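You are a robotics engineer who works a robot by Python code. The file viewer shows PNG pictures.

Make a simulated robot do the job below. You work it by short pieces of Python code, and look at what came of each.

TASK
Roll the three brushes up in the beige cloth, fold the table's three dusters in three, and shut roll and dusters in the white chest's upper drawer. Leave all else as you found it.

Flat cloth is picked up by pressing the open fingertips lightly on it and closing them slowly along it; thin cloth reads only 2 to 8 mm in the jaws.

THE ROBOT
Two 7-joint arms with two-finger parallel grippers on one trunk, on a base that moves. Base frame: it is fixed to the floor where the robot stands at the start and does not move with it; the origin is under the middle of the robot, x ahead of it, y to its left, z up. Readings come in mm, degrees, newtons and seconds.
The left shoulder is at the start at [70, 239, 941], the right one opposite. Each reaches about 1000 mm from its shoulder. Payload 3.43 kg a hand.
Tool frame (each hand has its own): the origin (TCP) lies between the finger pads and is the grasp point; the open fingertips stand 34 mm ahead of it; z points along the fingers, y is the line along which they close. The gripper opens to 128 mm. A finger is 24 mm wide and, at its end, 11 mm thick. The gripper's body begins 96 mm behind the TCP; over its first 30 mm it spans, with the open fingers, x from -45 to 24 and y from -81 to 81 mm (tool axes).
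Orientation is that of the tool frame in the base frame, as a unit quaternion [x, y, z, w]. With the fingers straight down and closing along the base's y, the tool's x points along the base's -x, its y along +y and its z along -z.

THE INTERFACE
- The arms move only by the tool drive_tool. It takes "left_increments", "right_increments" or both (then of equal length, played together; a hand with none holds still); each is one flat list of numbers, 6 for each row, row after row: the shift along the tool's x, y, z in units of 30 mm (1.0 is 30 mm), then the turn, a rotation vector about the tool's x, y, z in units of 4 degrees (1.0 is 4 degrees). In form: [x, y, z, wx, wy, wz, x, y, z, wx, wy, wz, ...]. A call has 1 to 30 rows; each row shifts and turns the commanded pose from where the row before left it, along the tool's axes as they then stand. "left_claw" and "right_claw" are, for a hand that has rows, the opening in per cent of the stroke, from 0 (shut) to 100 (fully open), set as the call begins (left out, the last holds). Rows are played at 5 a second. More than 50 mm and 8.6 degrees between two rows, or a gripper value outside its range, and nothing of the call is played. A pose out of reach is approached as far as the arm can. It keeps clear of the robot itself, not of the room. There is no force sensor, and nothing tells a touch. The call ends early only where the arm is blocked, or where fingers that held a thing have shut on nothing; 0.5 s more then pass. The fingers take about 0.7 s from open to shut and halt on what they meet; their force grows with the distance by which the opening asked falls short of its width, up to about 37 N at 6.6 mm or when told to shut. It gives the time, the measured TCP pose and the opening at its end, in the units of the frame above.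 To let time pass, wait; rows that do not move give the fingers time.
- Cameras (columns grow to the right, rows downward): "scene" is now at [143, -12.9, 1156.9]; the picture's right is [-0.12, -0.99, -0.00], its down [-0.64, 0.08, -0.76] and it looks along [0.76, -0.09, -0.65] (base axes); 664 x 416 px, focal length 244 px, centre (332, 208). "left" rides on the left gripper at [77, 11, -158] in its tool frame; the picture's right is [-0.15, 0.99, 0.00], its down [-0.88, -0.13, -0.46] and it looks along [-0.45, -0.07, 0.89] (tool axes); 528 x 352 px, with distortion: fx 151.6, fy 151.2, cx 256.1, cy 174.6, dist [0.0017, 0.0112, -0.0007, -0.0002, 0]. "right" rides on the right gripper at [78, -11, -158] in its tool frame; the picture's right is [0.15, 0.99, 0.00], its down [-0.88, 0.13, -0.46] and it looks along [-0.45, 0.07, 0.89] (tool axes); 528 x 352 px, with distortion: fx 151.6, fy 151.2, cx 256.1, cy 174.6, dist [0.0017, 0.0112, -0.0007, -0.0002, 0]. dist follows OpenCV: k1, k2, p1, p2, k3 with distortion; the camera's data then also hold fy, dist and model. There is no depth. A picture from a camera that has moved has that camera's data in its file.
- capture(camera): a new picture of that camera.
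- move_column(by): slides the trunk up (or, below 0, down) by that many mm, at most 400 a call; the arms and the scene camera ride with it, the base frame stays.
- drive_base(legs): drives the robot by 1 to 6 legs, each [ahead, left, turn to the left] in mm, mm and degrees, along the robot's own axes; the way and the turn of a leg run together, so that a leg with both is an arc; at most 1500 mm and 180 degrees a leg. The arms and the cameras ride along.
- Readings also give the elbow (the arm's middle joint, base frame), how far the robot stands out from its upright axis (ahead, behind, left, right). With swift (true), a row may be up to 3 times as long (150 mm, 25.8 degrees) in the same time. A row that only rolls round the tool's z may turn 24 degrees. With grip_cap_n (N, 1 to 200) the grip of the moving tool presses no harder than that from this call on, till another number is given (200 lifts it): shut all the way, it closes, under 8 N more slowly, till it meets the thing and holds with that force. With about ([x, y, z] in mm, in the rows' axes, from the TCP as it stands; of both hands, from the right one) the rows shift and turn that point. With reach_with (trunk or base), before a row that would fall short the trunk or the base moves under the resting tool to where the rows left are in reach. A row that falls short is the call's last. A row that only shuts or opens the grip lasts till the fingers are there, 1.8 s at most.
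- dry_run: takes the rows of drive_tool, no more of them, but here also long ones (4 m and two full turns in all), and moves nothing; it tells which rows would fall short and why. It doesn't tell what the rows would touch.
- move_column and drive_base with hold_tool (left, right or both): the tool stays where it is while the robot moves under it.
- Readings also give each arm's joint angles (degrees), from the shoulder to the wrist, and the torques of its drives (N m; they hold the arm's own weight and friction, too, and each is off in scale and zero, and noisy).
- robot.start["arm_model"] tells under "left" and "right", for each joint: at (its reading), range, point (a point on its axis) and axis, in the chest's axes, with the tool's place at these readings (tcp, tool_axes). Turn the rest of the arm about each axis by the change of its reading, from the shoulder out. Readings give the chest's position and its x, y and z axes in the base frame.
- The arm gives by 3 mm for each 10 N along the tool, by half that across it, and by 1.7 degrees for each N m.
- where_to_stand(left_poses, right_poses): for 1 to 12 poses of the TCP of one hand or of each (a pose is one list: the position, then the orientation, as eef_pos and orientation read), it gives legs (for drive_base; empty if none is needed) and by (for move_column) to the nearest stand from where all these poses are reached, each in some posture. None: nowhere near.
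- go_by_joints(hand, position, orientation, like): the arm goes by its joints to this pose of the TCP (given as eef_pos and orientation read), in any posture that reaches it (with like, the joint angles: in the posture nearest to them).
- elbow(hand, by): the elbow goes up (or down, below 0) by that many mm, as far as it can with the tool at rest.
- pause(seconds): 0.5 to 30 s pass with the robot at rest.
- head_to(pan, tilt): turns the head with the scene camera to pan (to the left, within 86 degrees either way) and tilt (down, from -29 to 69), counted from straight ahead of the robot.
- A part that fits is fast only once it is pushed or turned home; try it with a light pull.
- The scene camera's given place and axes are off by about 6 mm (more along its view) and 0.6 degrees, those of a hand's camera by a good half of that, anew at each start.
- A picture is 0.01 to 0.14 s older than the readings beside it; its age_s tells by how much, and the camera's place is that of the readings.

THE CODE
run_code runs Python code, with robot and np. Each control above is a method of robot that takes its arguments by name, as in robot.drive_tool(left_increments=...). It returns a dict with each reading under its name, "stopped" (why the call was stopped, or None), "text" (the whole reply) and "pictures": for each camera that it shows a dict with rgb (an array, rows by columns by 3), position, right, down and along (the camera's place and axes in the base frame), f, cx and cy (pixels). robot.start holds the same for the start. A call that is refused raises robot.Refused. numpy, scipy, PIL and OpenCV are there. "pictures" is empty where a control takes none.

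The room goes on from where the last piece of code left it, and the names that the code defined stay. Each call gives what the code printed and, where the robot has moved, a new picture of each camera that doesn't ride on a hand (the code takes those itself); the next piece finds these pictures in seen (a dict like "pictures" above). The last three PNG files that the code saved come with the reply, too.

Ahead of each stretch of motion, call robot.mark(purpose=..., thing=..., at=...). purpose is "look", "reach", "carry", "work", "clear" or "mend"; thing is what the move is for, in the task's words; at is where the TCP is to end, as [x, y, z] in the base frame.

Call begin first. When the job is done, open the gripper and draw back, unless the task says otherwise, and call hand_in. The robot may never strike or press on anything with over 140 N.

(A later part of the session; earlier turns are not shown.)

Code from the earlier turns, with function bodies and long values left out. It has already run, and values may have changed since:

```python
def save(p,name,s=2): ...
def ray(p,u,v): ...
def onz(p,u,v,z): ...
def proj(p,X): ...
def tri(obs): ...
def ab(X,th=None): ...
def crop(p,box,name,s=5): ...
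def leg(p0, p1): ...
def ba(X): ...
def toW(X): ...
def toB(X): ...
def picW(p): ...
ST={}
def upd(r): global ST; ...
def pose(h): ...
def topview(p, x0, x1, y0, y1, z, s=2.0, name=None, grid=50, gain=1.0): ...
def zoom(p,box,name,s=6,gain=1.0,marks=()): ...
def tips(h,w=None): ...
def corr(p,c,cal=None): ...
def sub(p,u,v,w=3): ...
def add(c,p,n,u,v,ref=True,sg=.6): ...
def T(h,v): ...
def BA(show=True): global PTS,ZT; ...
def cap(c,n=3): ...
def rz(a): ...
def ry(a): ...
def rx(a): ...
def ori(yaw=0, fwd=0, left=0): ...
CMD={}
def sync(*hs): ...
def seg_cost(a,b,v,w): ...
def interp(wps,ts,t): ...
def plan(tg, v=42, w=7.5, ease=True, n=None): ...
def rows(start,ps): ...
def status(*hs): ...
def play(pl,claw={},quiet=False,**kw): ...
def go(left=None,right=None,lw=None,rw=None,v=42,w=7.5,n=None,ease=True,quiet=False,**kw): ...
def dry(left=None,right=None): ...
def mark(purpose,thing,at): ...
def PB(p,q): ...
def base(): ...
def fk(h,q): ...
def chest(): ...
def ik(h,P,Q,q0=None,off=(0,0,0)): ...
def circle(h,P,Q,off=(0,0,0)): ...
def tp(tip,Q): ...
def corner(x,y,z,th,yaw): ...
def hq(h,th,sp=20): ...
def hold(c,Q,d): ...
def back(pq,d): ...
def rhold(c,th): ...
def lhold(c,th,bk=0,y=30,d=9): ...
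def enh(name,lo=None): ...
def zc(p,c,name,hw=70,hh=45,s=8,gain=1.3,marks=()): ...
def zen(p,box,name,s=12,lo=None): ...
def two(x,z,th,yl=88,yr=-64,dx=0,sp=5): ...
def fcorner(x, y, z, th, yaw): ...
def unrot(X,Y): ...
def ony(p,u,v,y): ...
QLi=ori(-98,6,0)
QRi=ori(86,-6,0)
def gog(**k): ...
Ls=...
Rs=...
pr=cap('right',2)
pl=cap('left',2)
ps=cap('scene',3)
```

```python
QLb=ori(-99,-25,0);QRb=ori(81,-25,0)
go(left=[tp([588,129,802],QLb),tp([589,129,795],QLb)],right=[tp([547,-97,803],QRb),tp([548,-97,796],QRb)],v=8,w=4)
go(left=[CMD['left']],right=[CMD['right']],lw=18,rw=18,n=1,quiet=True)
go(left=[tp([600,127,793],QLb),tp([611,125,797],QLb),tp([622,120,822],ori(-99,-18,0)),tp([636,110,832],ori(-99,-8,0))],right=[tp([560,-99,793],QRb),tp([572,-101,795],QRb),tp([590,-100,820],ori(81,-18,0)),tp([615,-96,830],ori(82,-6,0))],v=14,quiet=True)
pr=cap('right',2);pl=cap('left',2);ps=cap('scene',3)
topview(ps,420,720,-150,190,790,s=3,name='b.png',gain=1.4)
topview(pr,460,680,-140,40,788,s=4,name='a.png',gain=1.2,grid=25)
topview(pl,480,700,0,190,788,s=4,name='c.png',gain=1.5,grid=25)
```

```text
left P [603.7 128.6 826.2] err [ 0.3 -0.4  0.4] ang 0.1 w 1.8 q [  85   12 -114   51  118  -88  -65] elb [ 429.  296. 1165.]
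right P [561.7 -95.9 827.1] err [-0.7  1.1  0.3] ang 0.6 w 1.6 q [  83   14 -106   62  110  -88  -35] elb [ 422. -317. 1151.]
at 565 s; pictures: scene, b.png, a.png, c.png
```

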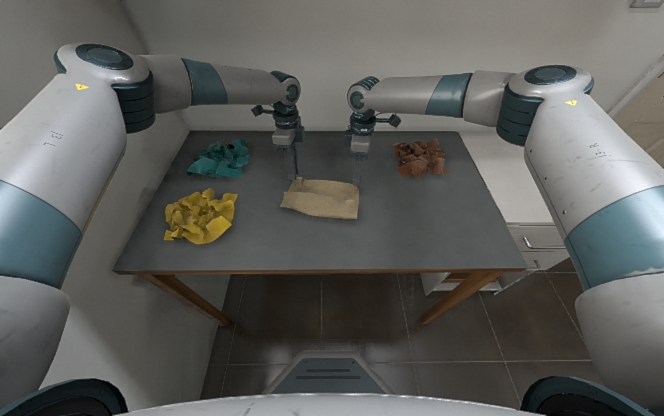

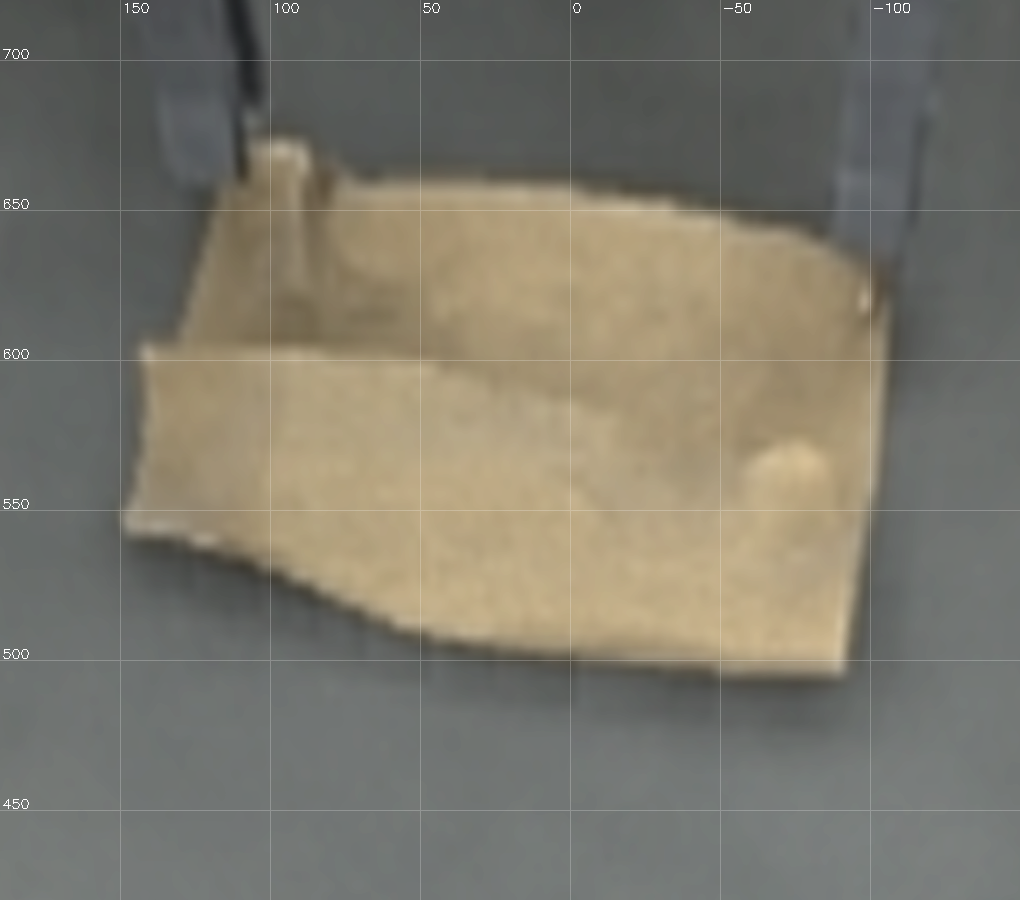

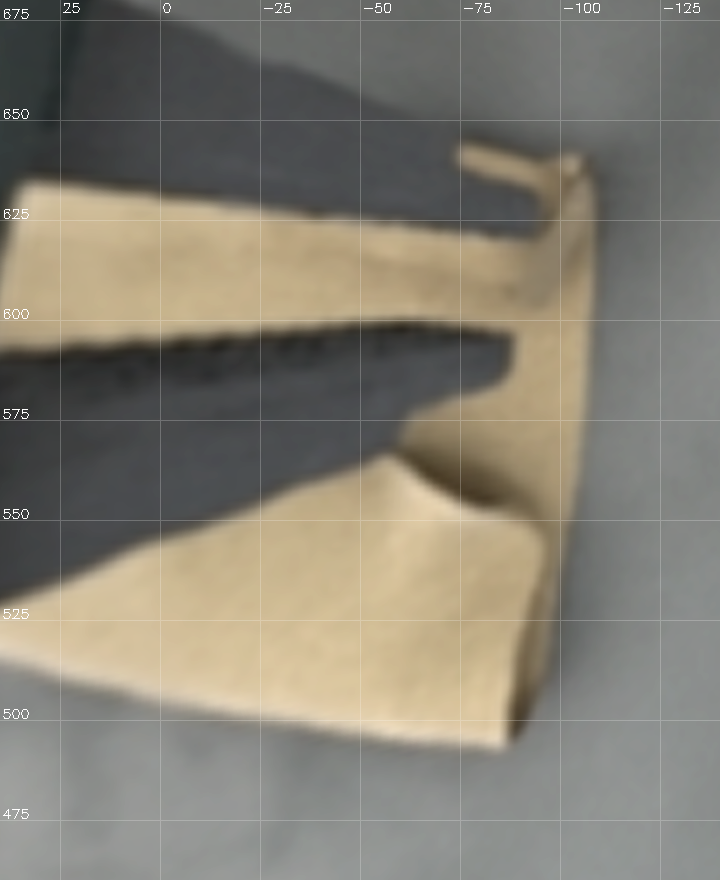

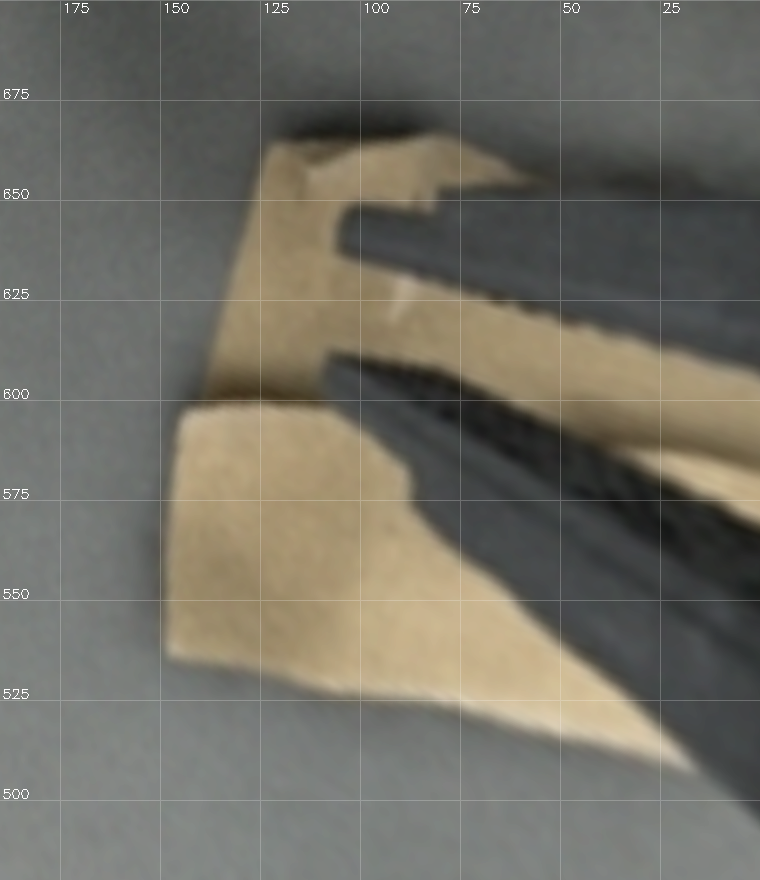

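```python
mark('reach','beige cloth, far corners',[627,0,821])
QLy=ori(-189,0,0);QRy=ori(171,0,0)
go(left=[tp([636,100,832],ori(-150,-3,0)),tp([635,95,822],QLy)],right=[tp([617,-96,830],ori(132,-3,0)),tp([617,-96,818],QRy)],lw=38,rw=36,v=20,w=8)
pr=cap('right',2);pl=cap('left',2)
zc(pr,[617,-96,790],'a.png',hw=55,hh=42,s=9)
zc(pl,[635,95,795],'c.png',hw=55,hh=42,s=9,gain=1.6)
```

```text
left P [634.9  94.4 856.1] err [-0.1 -0.6  0.1] ang 0.2 w 37.8 q [  92   18 -112   75   97  -69 -134] elb [ 423.  337. 1210.]
right P [616.4 -95.1 852.3] err [-0.6  0.9  0.3] ang 0.6 w 35.5 q [  88   19 -106   78   92  -73 -112] elb [ 417. -354. 1188.]
at 568 s; pictures: scene, a.png, c.png
```

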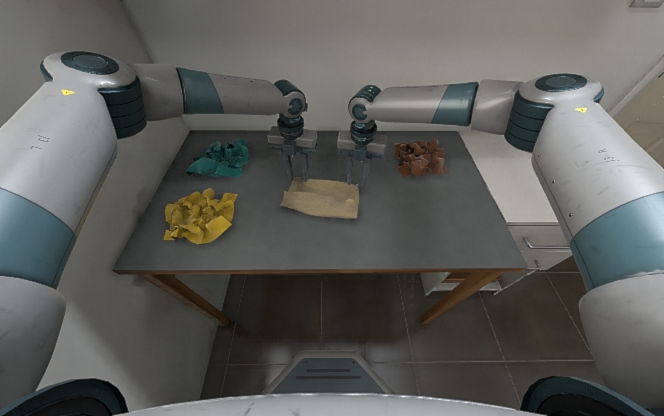

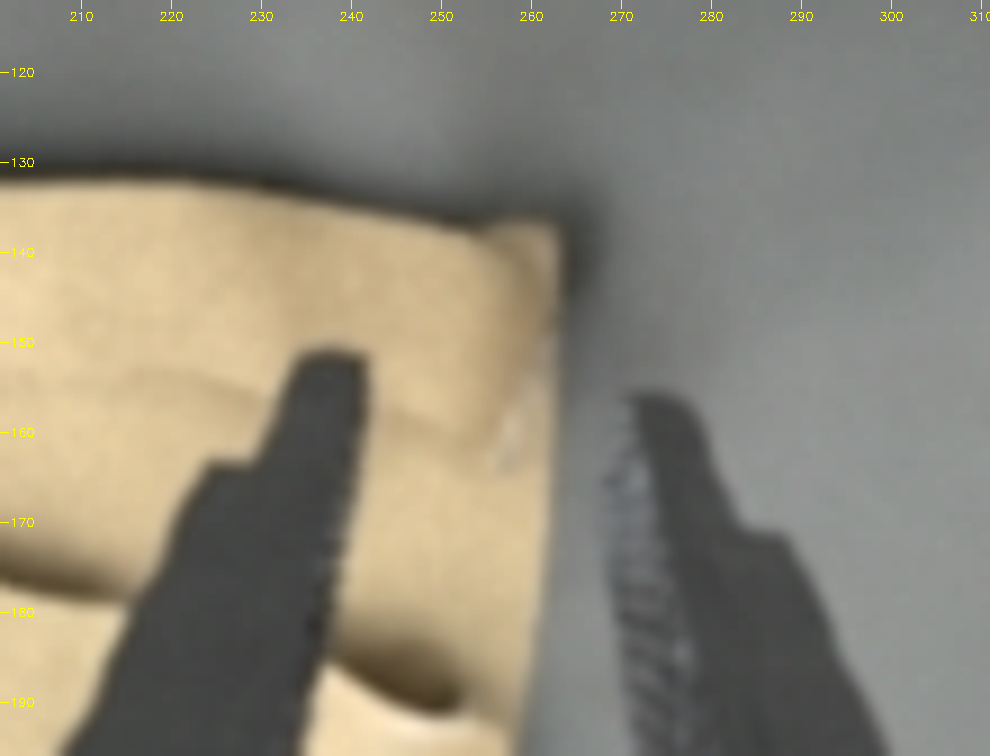

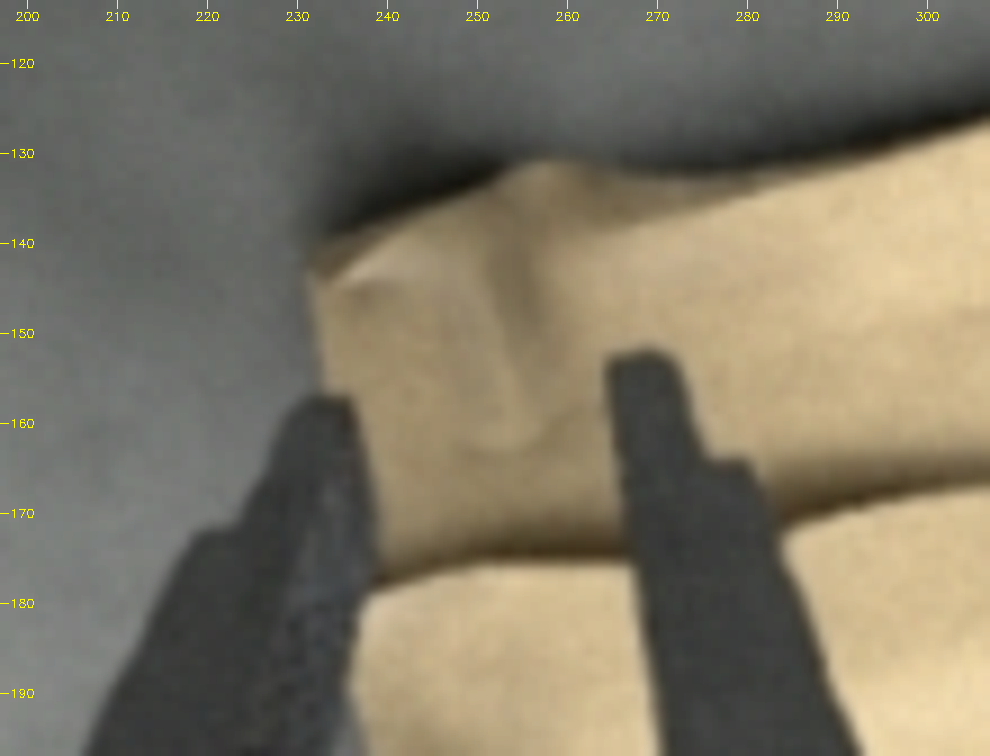

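```python
print(onz(pl,254,162,800).round(0),onz(pl,254,140,803).round(0),onz(pr,257,163,793).round(0),onz(pr,259,142,798).round(0))
go(left=[tp([636,94,787],QLy)],right=[tp([618,-97,785.2],QRy)],v=14)
gog(left=[tp([636,93,787],QLy)],right=[tp([618,-94,785.2],QRy)],lw=0,rw=0,n=4,grip_cap_n=20)
pr=cap('right',1);pl=cap('left',1)
zc(pr,[617,-96,790],'a.png',hw=55,hh=42,s=9)
zc(pl,[635,95,795],'c.png',hw=55,hh=42,s=9,gain=1.6)
```

```text
[626.  96. 800.] [660.  85. 803.] [604. -97. 793.] [ 637. -100.  798.]
left P [636.1  94.2 821.3] err [0.1 0.2 0.3] ang 0.2 w 37.8 q [  88   17 -112   72   96  -68 -134] elb [ 425.  331. 1186.]
right P [617.1 -95.5 819.3] err [-0.9  1.5  0.1] ang 0.6 w 35.5 q [  85   18 -106   76   90  -71 -112] elb [ 417. -350. 1166.]
left P [635.3  90.6 821.6] err [-0.7 -2.4  0.6] ang 0.4 w 2.1 q [  89   17 -113   72   96  -67 -134] elb [ 425.  329. 1189.]
right P [616.3 -91.9 820.8] err [-1.7  2.1  1.6] ang 0.6 w 1.9 q [  85   18 -106   76   90  -71 -112] elb [ 416. -349. 1166.]
at 572 s; pictures: scene, a.png, c.png
```

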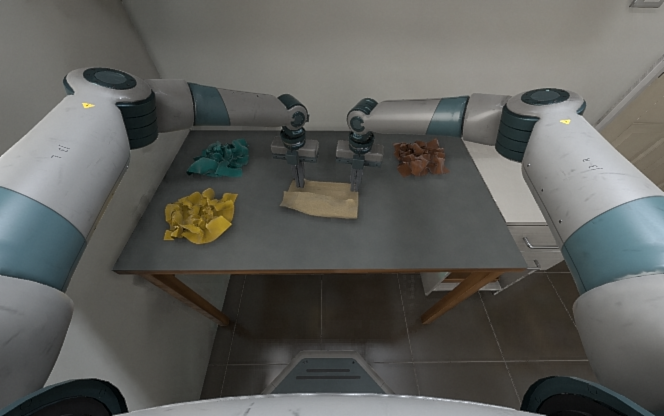

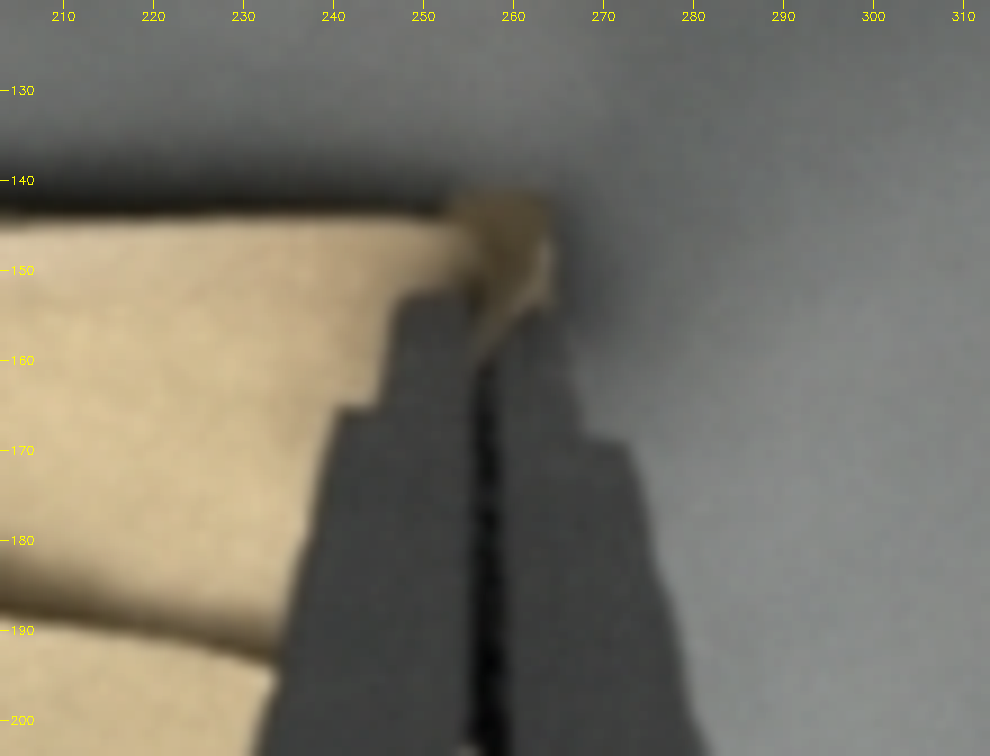

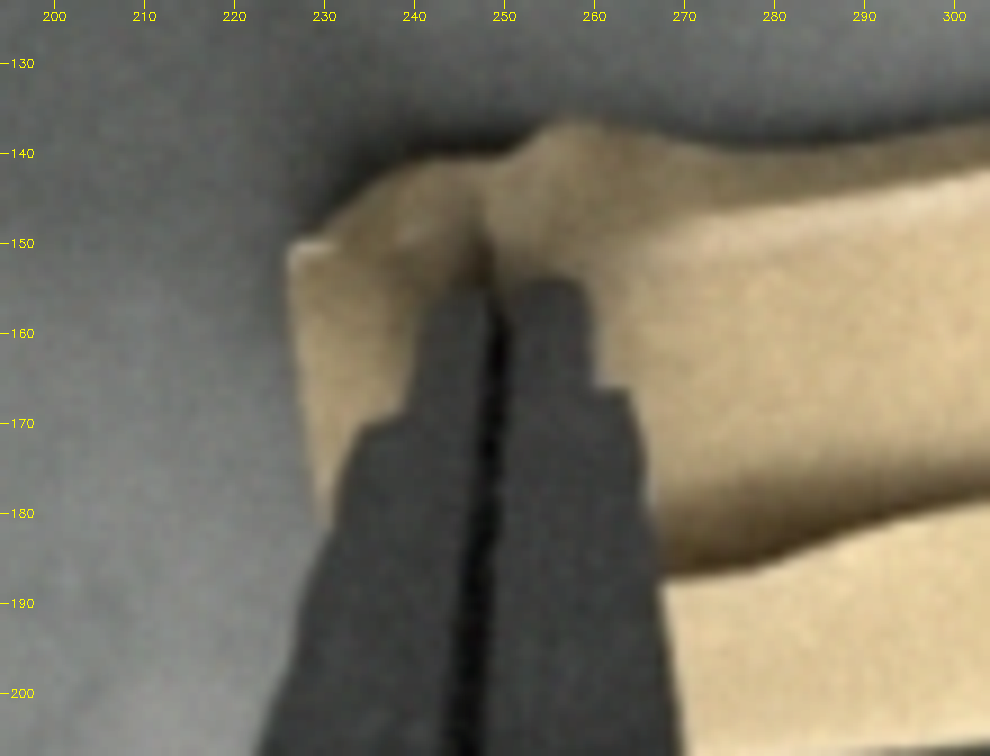

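```python
mark('work','roll brushes in beige cloth',[470,25,890])
pts=[(636,828,-6),(612,874,-4),(550,899,2),(492,887,8),(456,858,14)]
def pair(x,z,t,sep=180,k=1.0,yaw=-10):
    y=-90-.174*(x-617)
    dx=19+k*14
    return tp([x+dx,y+np.sqrt(sep**2+19**2-dx**2),z],ori(-180+yaw,t,0)),tp([x,y,z],ori(180+yaw,t,0))
P=[pair(x,z,t,k=min(1,(i+1)/3)) for i,(x,z,t) in enumerate(pts)]
go(left=[p[0] for p in P],right=[p[1] for p in P],v=20,w=5)
pr=cap('right',2);pl=cap('left',2);ps=cap('scene',3)
topview(pr,420,620,-140,60,795,s=4,name='a.png',gain=1.2,grid=25)
topview(ps,420,640,-150,190,790,s=3,name='b.png',gain=1.4)
topview(pl,420,620,-20,180,795,s=4,name='c.png',gain=1.4,grid=25)
```

```text
left P [480.7 116.2 890.9] err [-0.1  0.2 -0.1] ang 0.2 w 2.1 q [ 100   30 -118  121   70  -67  -93] elb [ 391.  422. 1264.]
right P [447.2 -59.7 891.9] err [-0.6  2.3  0.9] ang 0.6 w 1.9 q [  94   23 -110  122   69  -75  -66] elb [ 409. -381. 1228.]
at 576 s; pictures: scene, a.png, b.png, c.png
```

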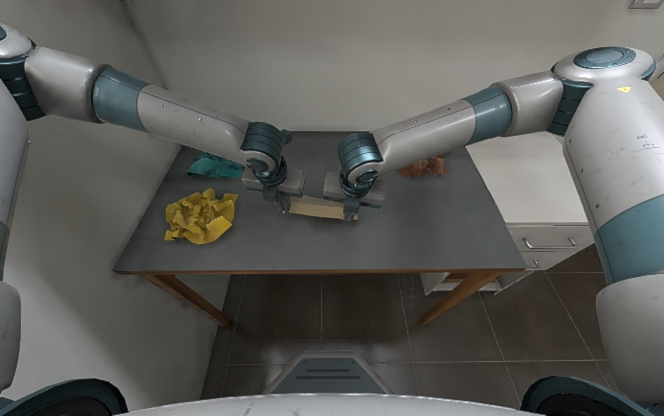

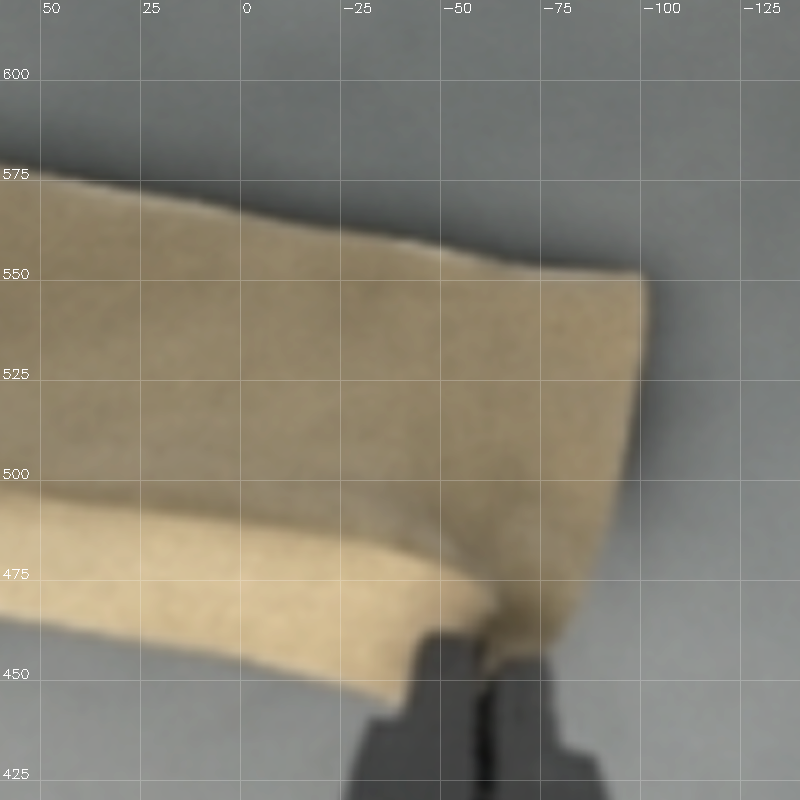

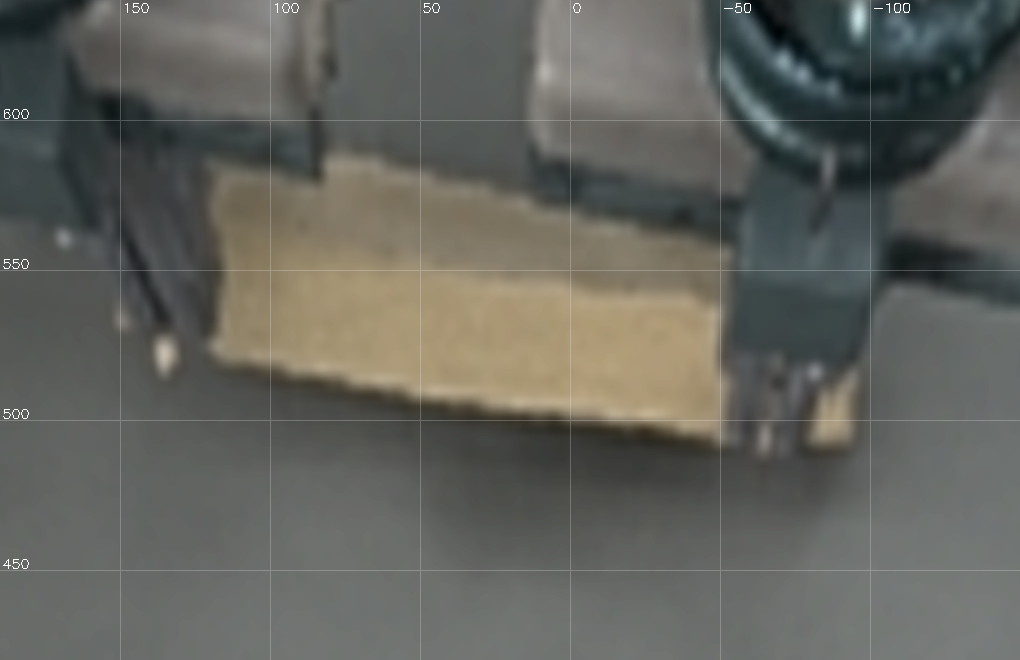

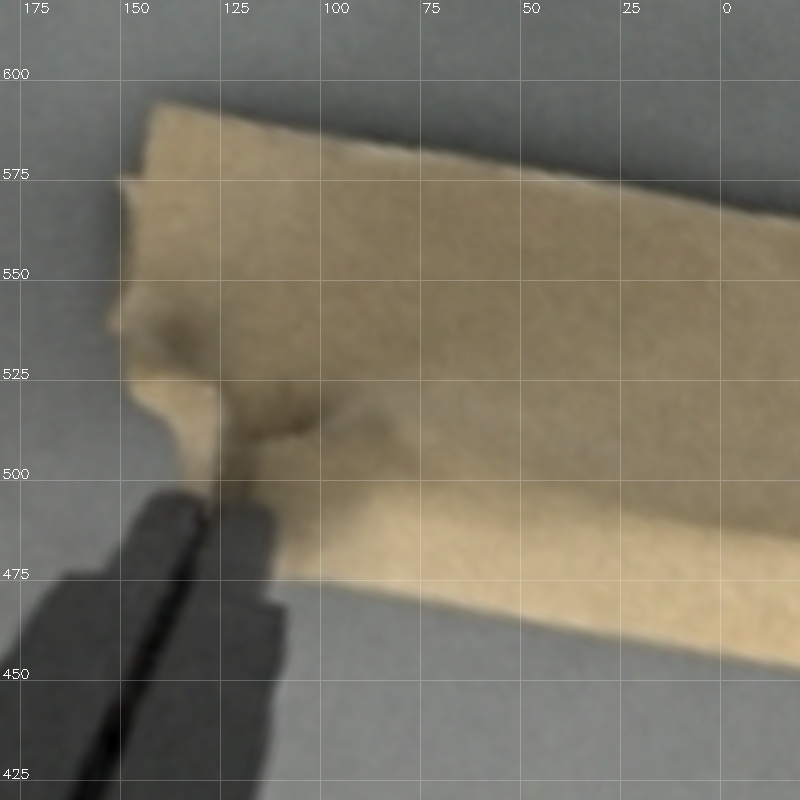

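```python
P=[pair(x,z,t) for x,z,t in [(432,866,14),(408,873,14)]]
go(left=[p[0] for p in P],right=[p[1] for p in P],v=10,w=5)
pr=cap('right',2);pl=cap('left',2);ps=cap('scene',3)
topview(pr,400,600,-140,60,795,s=4,name='a.png',gain=1.2,grid=25)
topview(ps,420,640,-150,190,790,s=3,name='b.png',gain=1.4)
topview(pl,400,600,-20,180,795,s=4,name='c.png',gain=1.4,grid=25)
```

```text
left P [432.8 124.6 905.6] err [ 0.1  0.2 -0.4] ang 0.2 w 2.1 q [ 102   32 -118  130   69  -70  -86] elb [ 383.  434. 1270.]
right P [399.2 -51.1 907.2] err [-0.6  2.5  1.2] ang 0.6 w 1.9 q [  96   21 -109  130   70  -78  -57] elb [ 413. -366. 1239.]
at 578 s; pictures: scene, a.png, b.png, c.png
```

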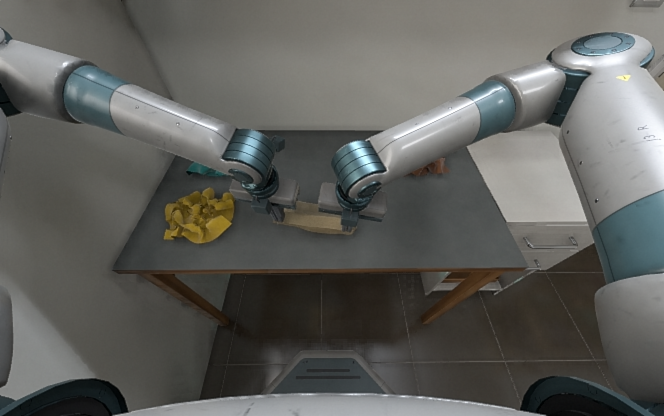

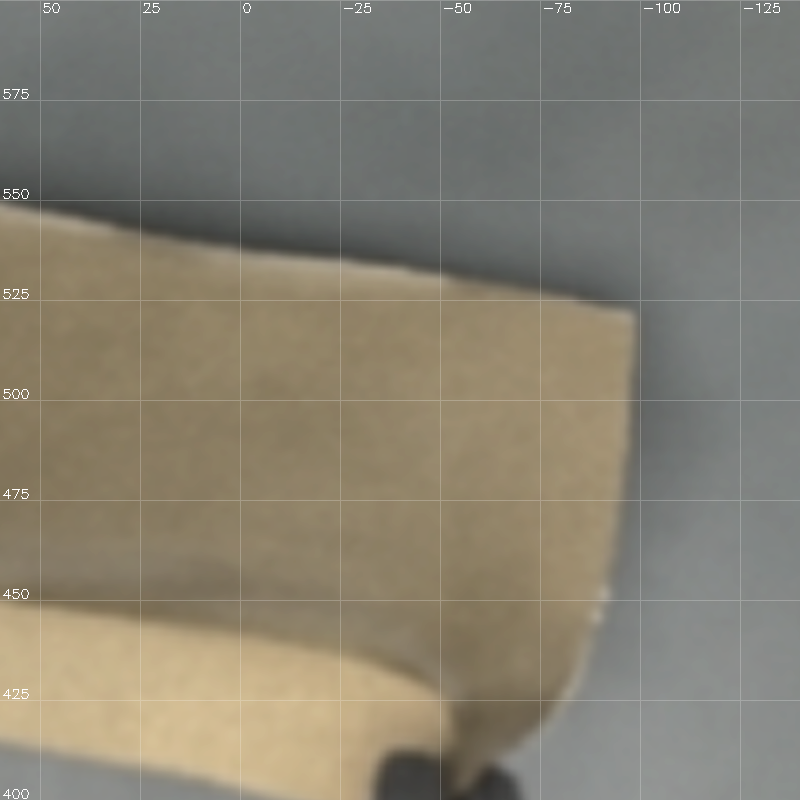

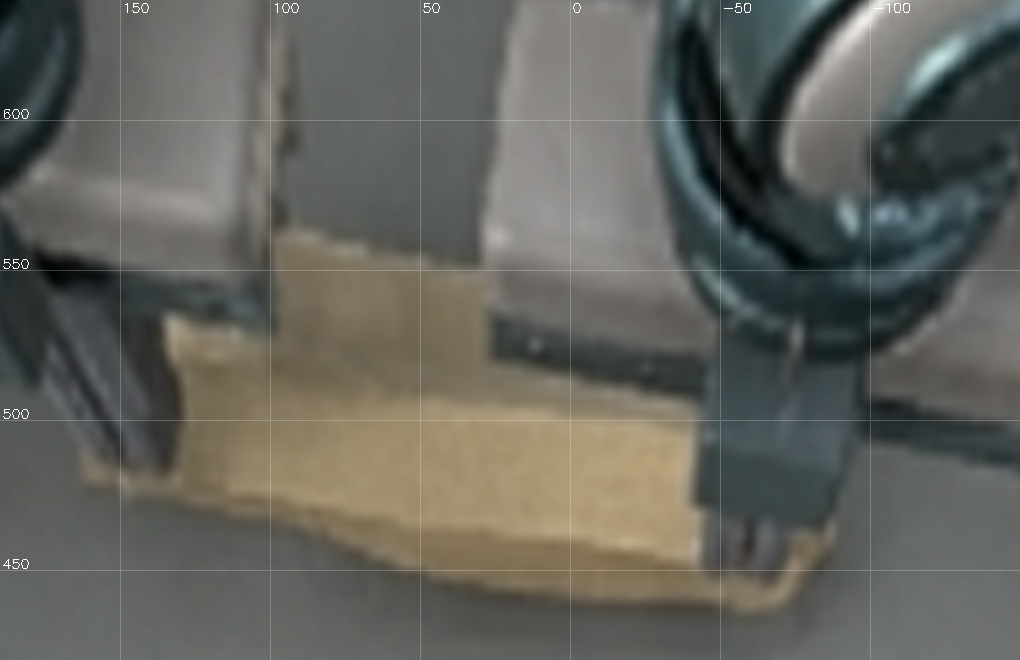

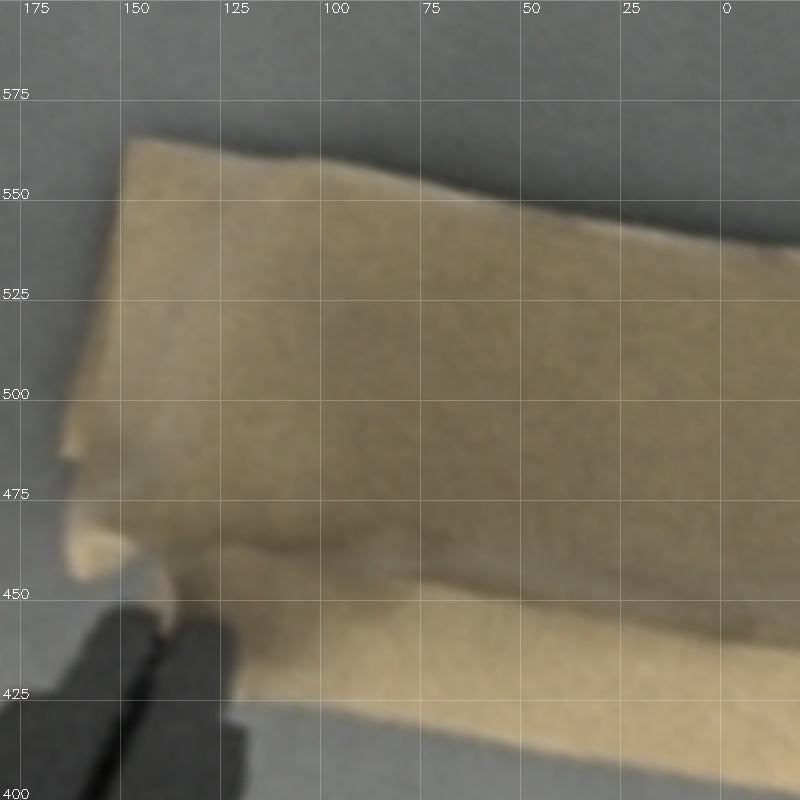

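```python
mark('mend','beige cloth, outer flap',[640,0,870])
P=[pair(x,z,t,k=k) for x,z,t,k in [(450,900,8,1),(520,912,0,1),(585,890,-6,.8),(622,850,-10,.6)]]
go(left=[p[0] for p in P],right=[p[1] for p in P],v=24,w=5)
ps=cap('scene',4)
zc(ps,[530,20,790],'a.png',hw=60,hh=38,s=9,gain=1.5)
topview(ps,400,700,-150,190,785,s=3,name='b.png',gain=1.4)
```

```text
left P [654.9  87.6 883.9] err [-0.4 -0.5  0.4] ang 0.3 w 2.1 q [  90   12 -109   57  108  -82 -147] elb [ 433.  291. 1204.]
right P [626.7 -90.4 884.1] err [-1.2  0.5  0.6] ang 0.3 w 1.9 q [  88   15 -103   65  102  -83 -121] elb [ 425. -322. 1193.]
at 581 s; pictures: scene, a.png, b.png
```

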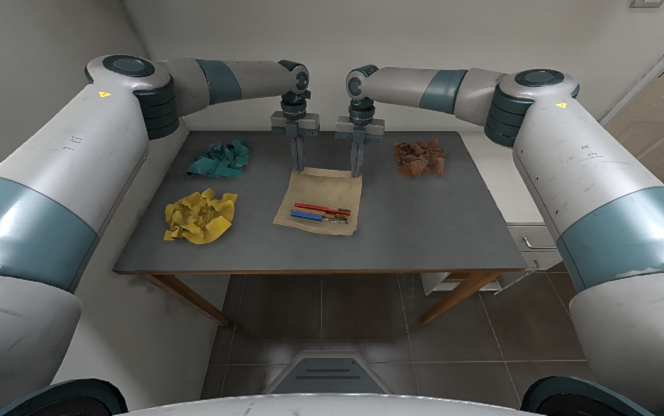

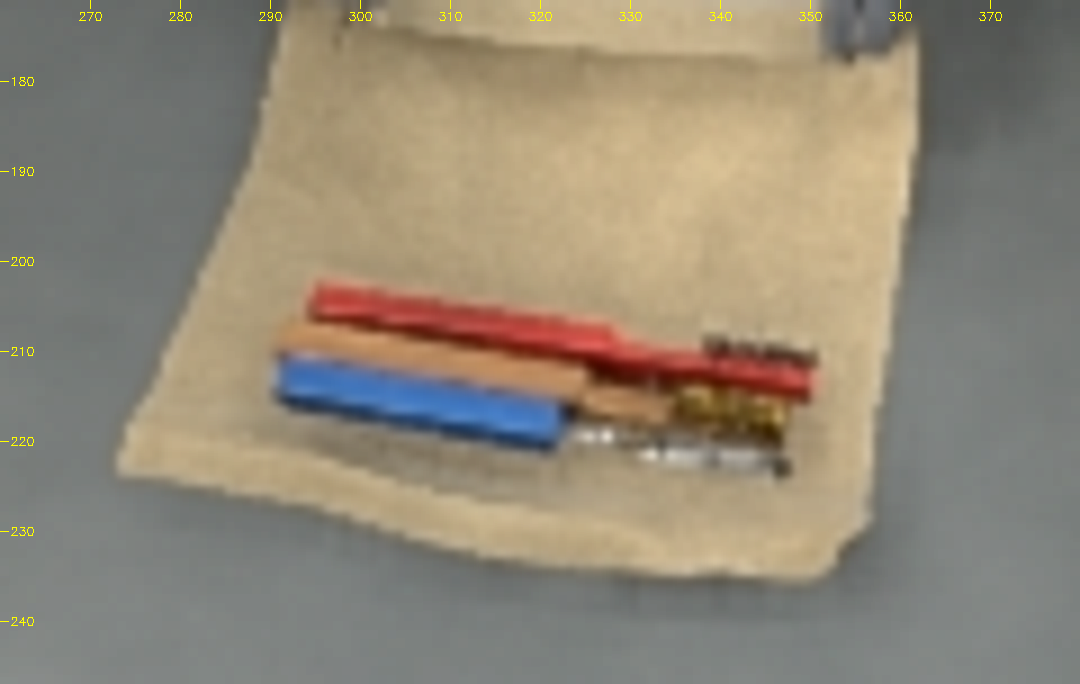

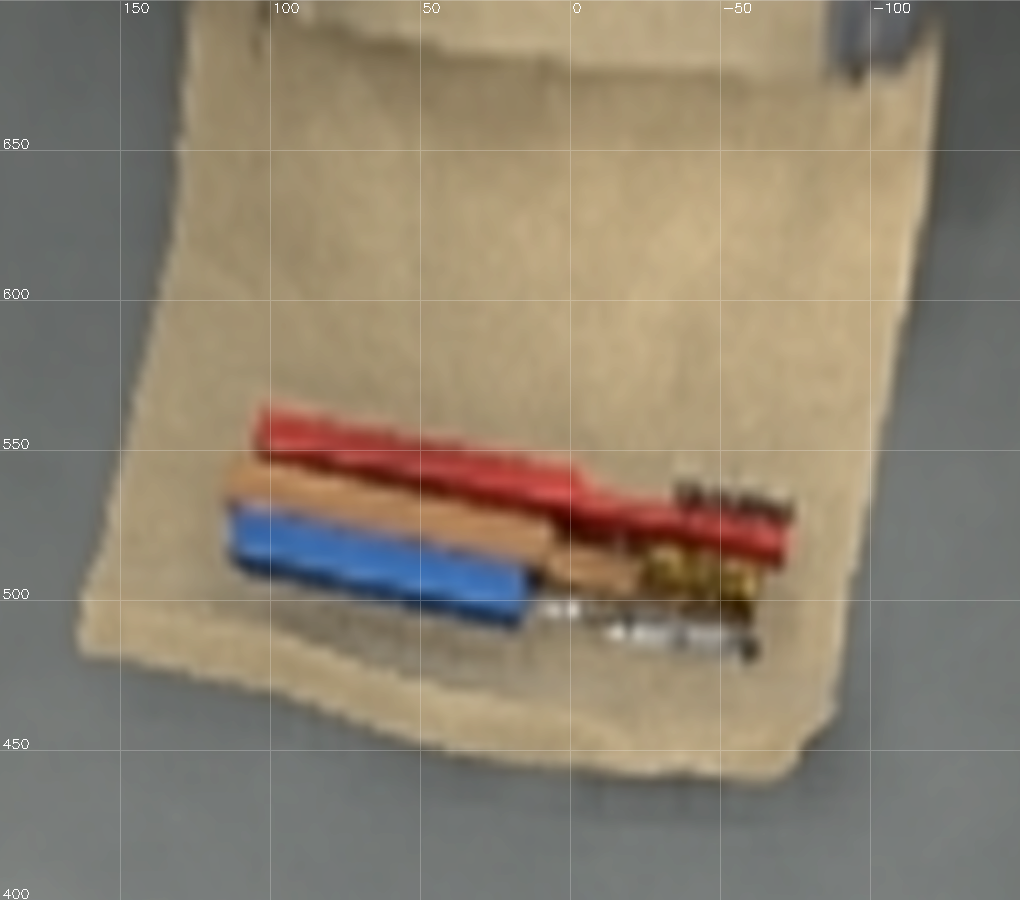

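```python
P=[pair(x,z,t,k=k) for x,z,t,k in [(630,815,-10,.55),(622,791,-8,.55)]]
go(left=[p[0] for p in P],right=[p[1] for p in P],v=16,w=5,quiet=True)
go(left=[CMD['left']],right=[CMD['right']],lw=24,rw=24,n=1,quiet=True)
mark('reach','three brushes',[520,15,860])
QLs=ori(-100,0,-3);QRs=ori(80,0,3)
tl=CMD['left'][0]+CMD['left'][1].apply([0,0,34]);tr=CMD['right'][0]+CMD['right'][1].apply([0,0,34])
go(left=[tp(tl+[2,0,26],ori(-190,-7,0)),tp([590,86,836],ori(-145,0,0)),tp([527,80,826],QLs)],right=[tp(tr+[2,0,26],ori(170,-7,0)),tp([565,-75,836],ori(125,0,0)),tp([503,-44,826],QRs)],v=28,w=8)
pr=cap('right',2);pl=cap('left',2);ps=cap('scene',2)
zc(pr,[505,-45,795],'a.png',hw=60,hh=45,s=8)
zc(pl,[510,90,795],'c.png',hw=70,hh=50,s=7,gain=1.5)
```

```text
left P [527.3  82.  860. ] err [0.3 0.2 0. ] ang 0.1 w 24.1 q [  99   22 -122  100   95  -58  -26] elb [ 411.  370. 1259.]
right P [502.5 -43.7 860.7] err [-0.5  2.1  0.7] ang 0.5 w 23.8 q [  91   20 -109  101   88  -68    1] elb [ 415. -365. 1209.]
at 587 s; pictures: scene, a.png, c.png
```

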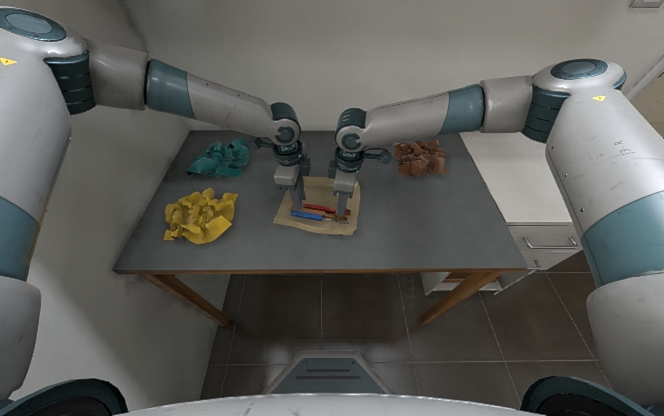

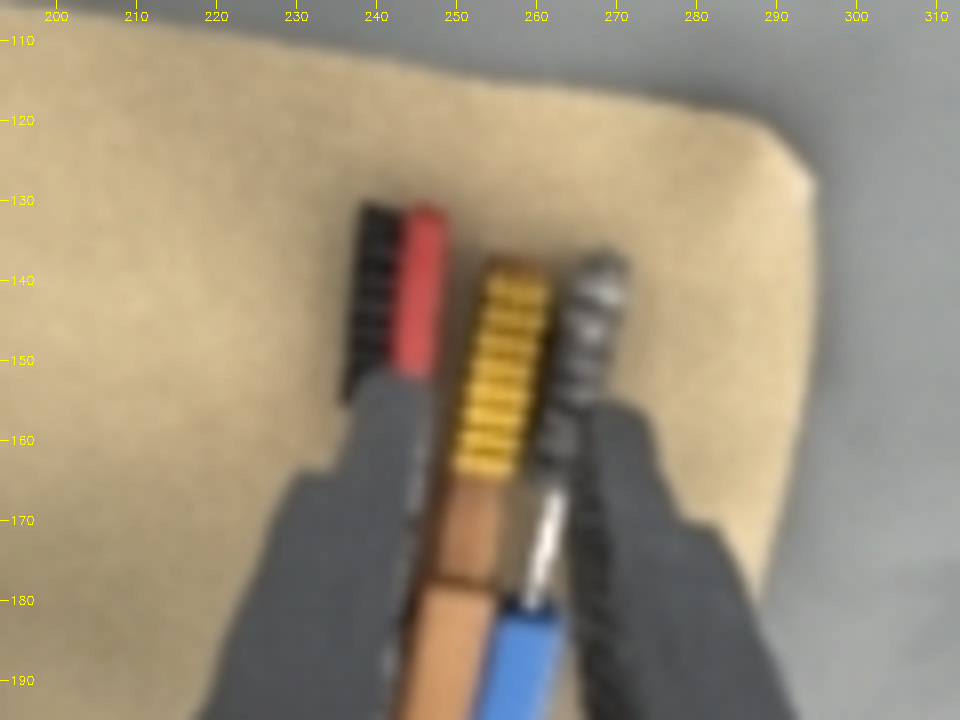

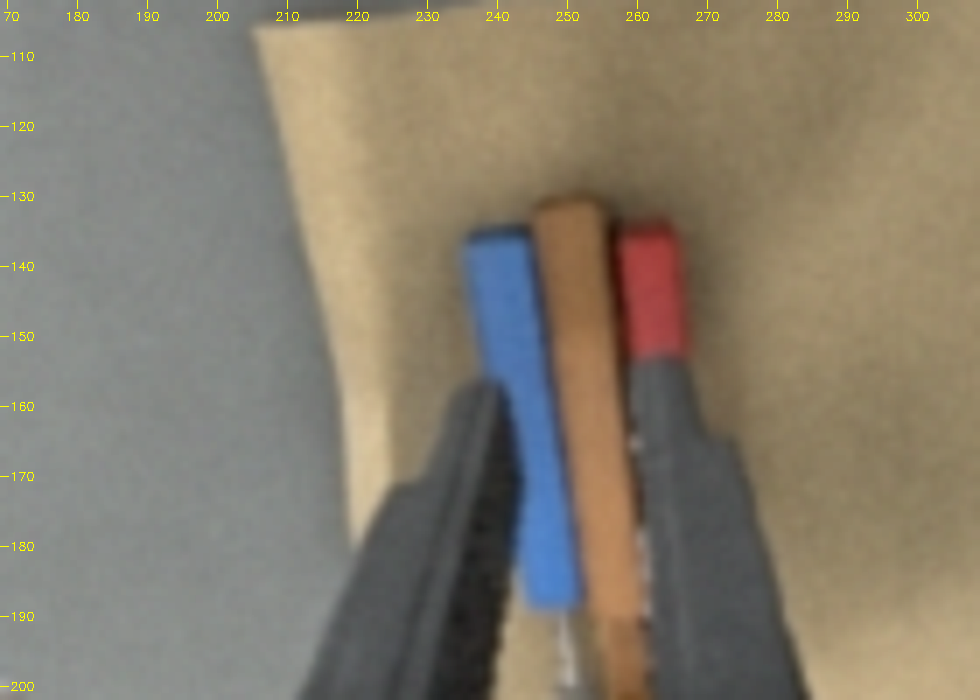

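```python
print('bristle c',onz(pr,255.5,151.5,801).round(1),onz(pr,257,139,801).round(1),onz(pr,253.5,164,801).round(1),'wood end',onz(pl,250,132,793).round(1),'blue end',onz(pl,240,137,797).round(1),'red end',onz(pl,262,136,797).round(1),'red head',onz(pr,246.5,131,795).round(1),'blue head',onz(pr,268.5,137,789).round(1))
c=onz(pr,255.5,151.5,801)
mark('mend','wooden brush',[c[0],c[1],830])
QRs=ori(78.5,0,2)
go(right=[tp([c[0]+.7,c[1]-1.5,810],QRs),tp([c[0]+.7,c[1]-1.5,795.8],QRs)],rw=21,v=12)
gog(right=[CMD['right']],rw=0,n=3,grip_cap_n=15)
pr=cap('right',1);zc(pr,[505,-45,795],'a.png',hw=60,hh=45,s=8)
```

```text
bristle c [502.2 -46.2 801. ] [499.5 -64.6 801. ] [506.  -26.2 801. ] wood end [535.3 114.2 793. ] blue end [519.4 112.9 797. ] red end [550.4 104.  797. ] red head [513.7 -74.7 795. ] blue head [482.5 -63.3 789. ]
right P [502.  -47.3 831.2] err [-1.   1.7  1.4] ang 0.6 w 20.8 q [  89   20 -111  100   86  -68    2] elb [ 416. -360. 1190.]
right P [501.8 -46.7 831. ] err [-1.2  2.2  1.2] ang 0.3 w 0.0 q [  89   20 -111  100   86  -68    2] elb [ 416. -360. 1190.]
at 590 s; pictures: scene, a.png
```

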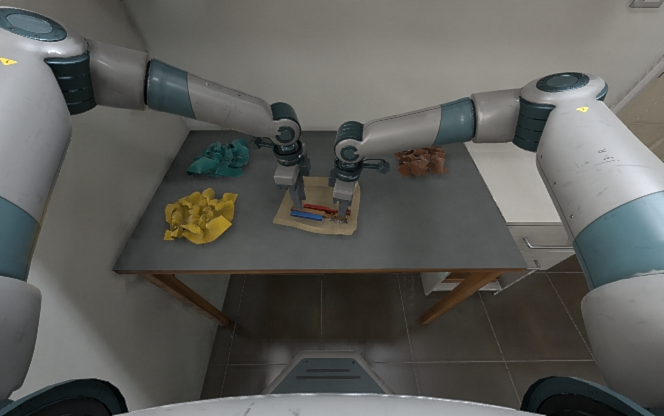

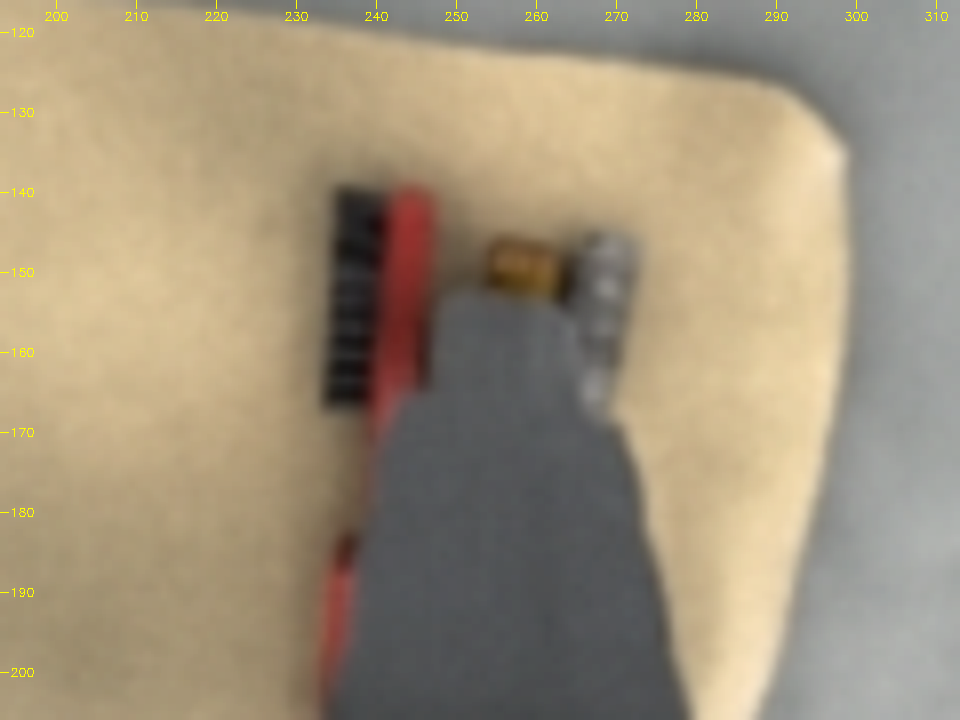

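```python
mark('mend','blue brush',[507.5,50,828])
QLs=ori(-101,0,0)
go(left=[tp([515,62,818],QLs),tp([508,50,806],QLs),tp([508,50,793.6],QLs)],right=[tp([500,-52,818],QRs),tp([478,-72,828],ori(80,3,4)),tp([462,-76,828],ori(80,5,4))],lw=22,rw=34,v=16)
pl=cap('left',1);zc(pl,[508,55,795],'c.png',hw=60,hh=45,s=8,gain=1.5)
```

```text
left P [508.1  49.3 827.9] err [ 0.1 -0.7  0.3] ang 0.2 w 21.1 q [  97   16 -123   99   92  -58  -20] elb [ 425.  328. 1241.]
right P [458.5 -76.8 863.1] err [-0.5  1.6  1.3] ang 0.4 w 34.0 q [  92   27 -112  116   78  -67   12] elb [ 399. -409. 1216.]
at 592 s; pictures: scene, c.png
```

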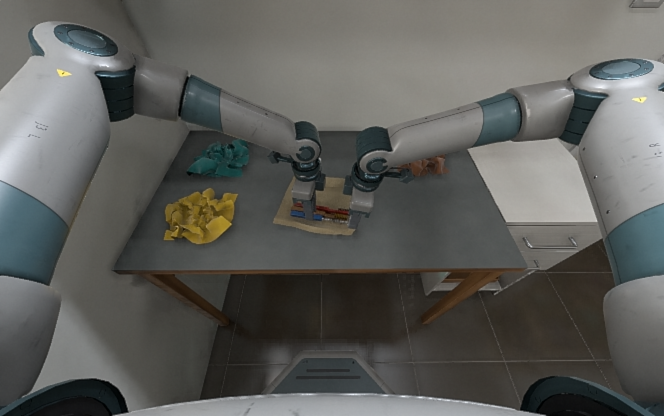

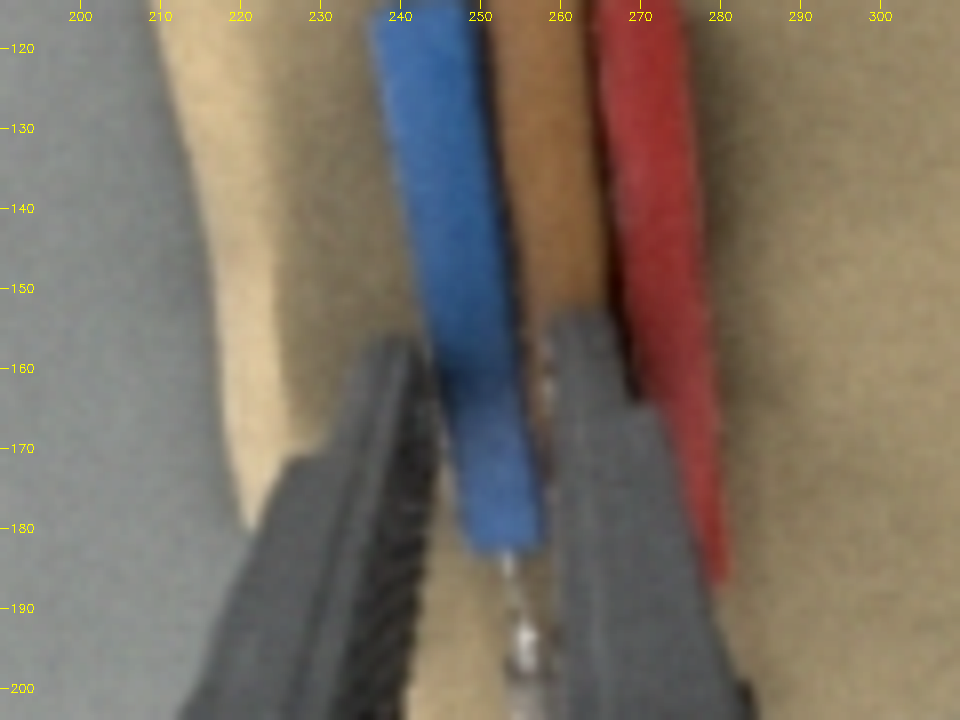

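```python
go(left=[tp([507,50,790.5],QLs)],n=2)
zt=ST['left_eef_pos'][2]-34 if 'left_eef_pos' in ST else None
print(zt,[k for k in ST.keys() if 'left' in k])
```

```text
left P [507.8  49.2 827.2] err [ 0.8 -0.8  2.7] ang 0.3 w 21.1 q [  96   16 -123   99   91  -58  -20] elb [ 425.  328. 1241.]
793.2 ['left_eef_pos', 'left_orientation', 'left_grip_width', 'left_joint angles', 'left_joint torques', 'left_elbow', "left joints allow a turn about the tool's z of", 'trunk travel left (down, up)']
at 593 s; pictures: scene
```

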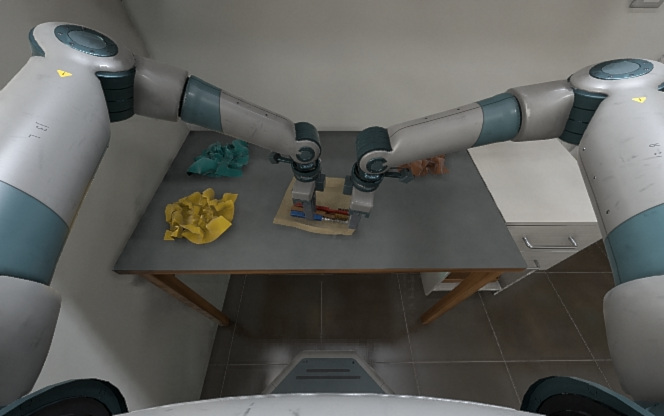

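```python
go(left=[tp([506.5,50,793.2],QLs)],n=1,quiet=True)
gog(left=[CMD['left']],lw=0,n=3,grip_cap_n=10)
pl=cap('left',1);zc(pl,[508,55,795],'c.png',hw=60,hh=45,s=8,gain=1.5)
```

```text
left P [506.8  49.4 827.8] err [ 0.3 -0.6  0.6] ang 0.2 w 0.0 q [  97   16 -124   99   92  -58  -20] elb [ 426.  326. 1246.]
at 595 s; pictures: scene, c.png
```

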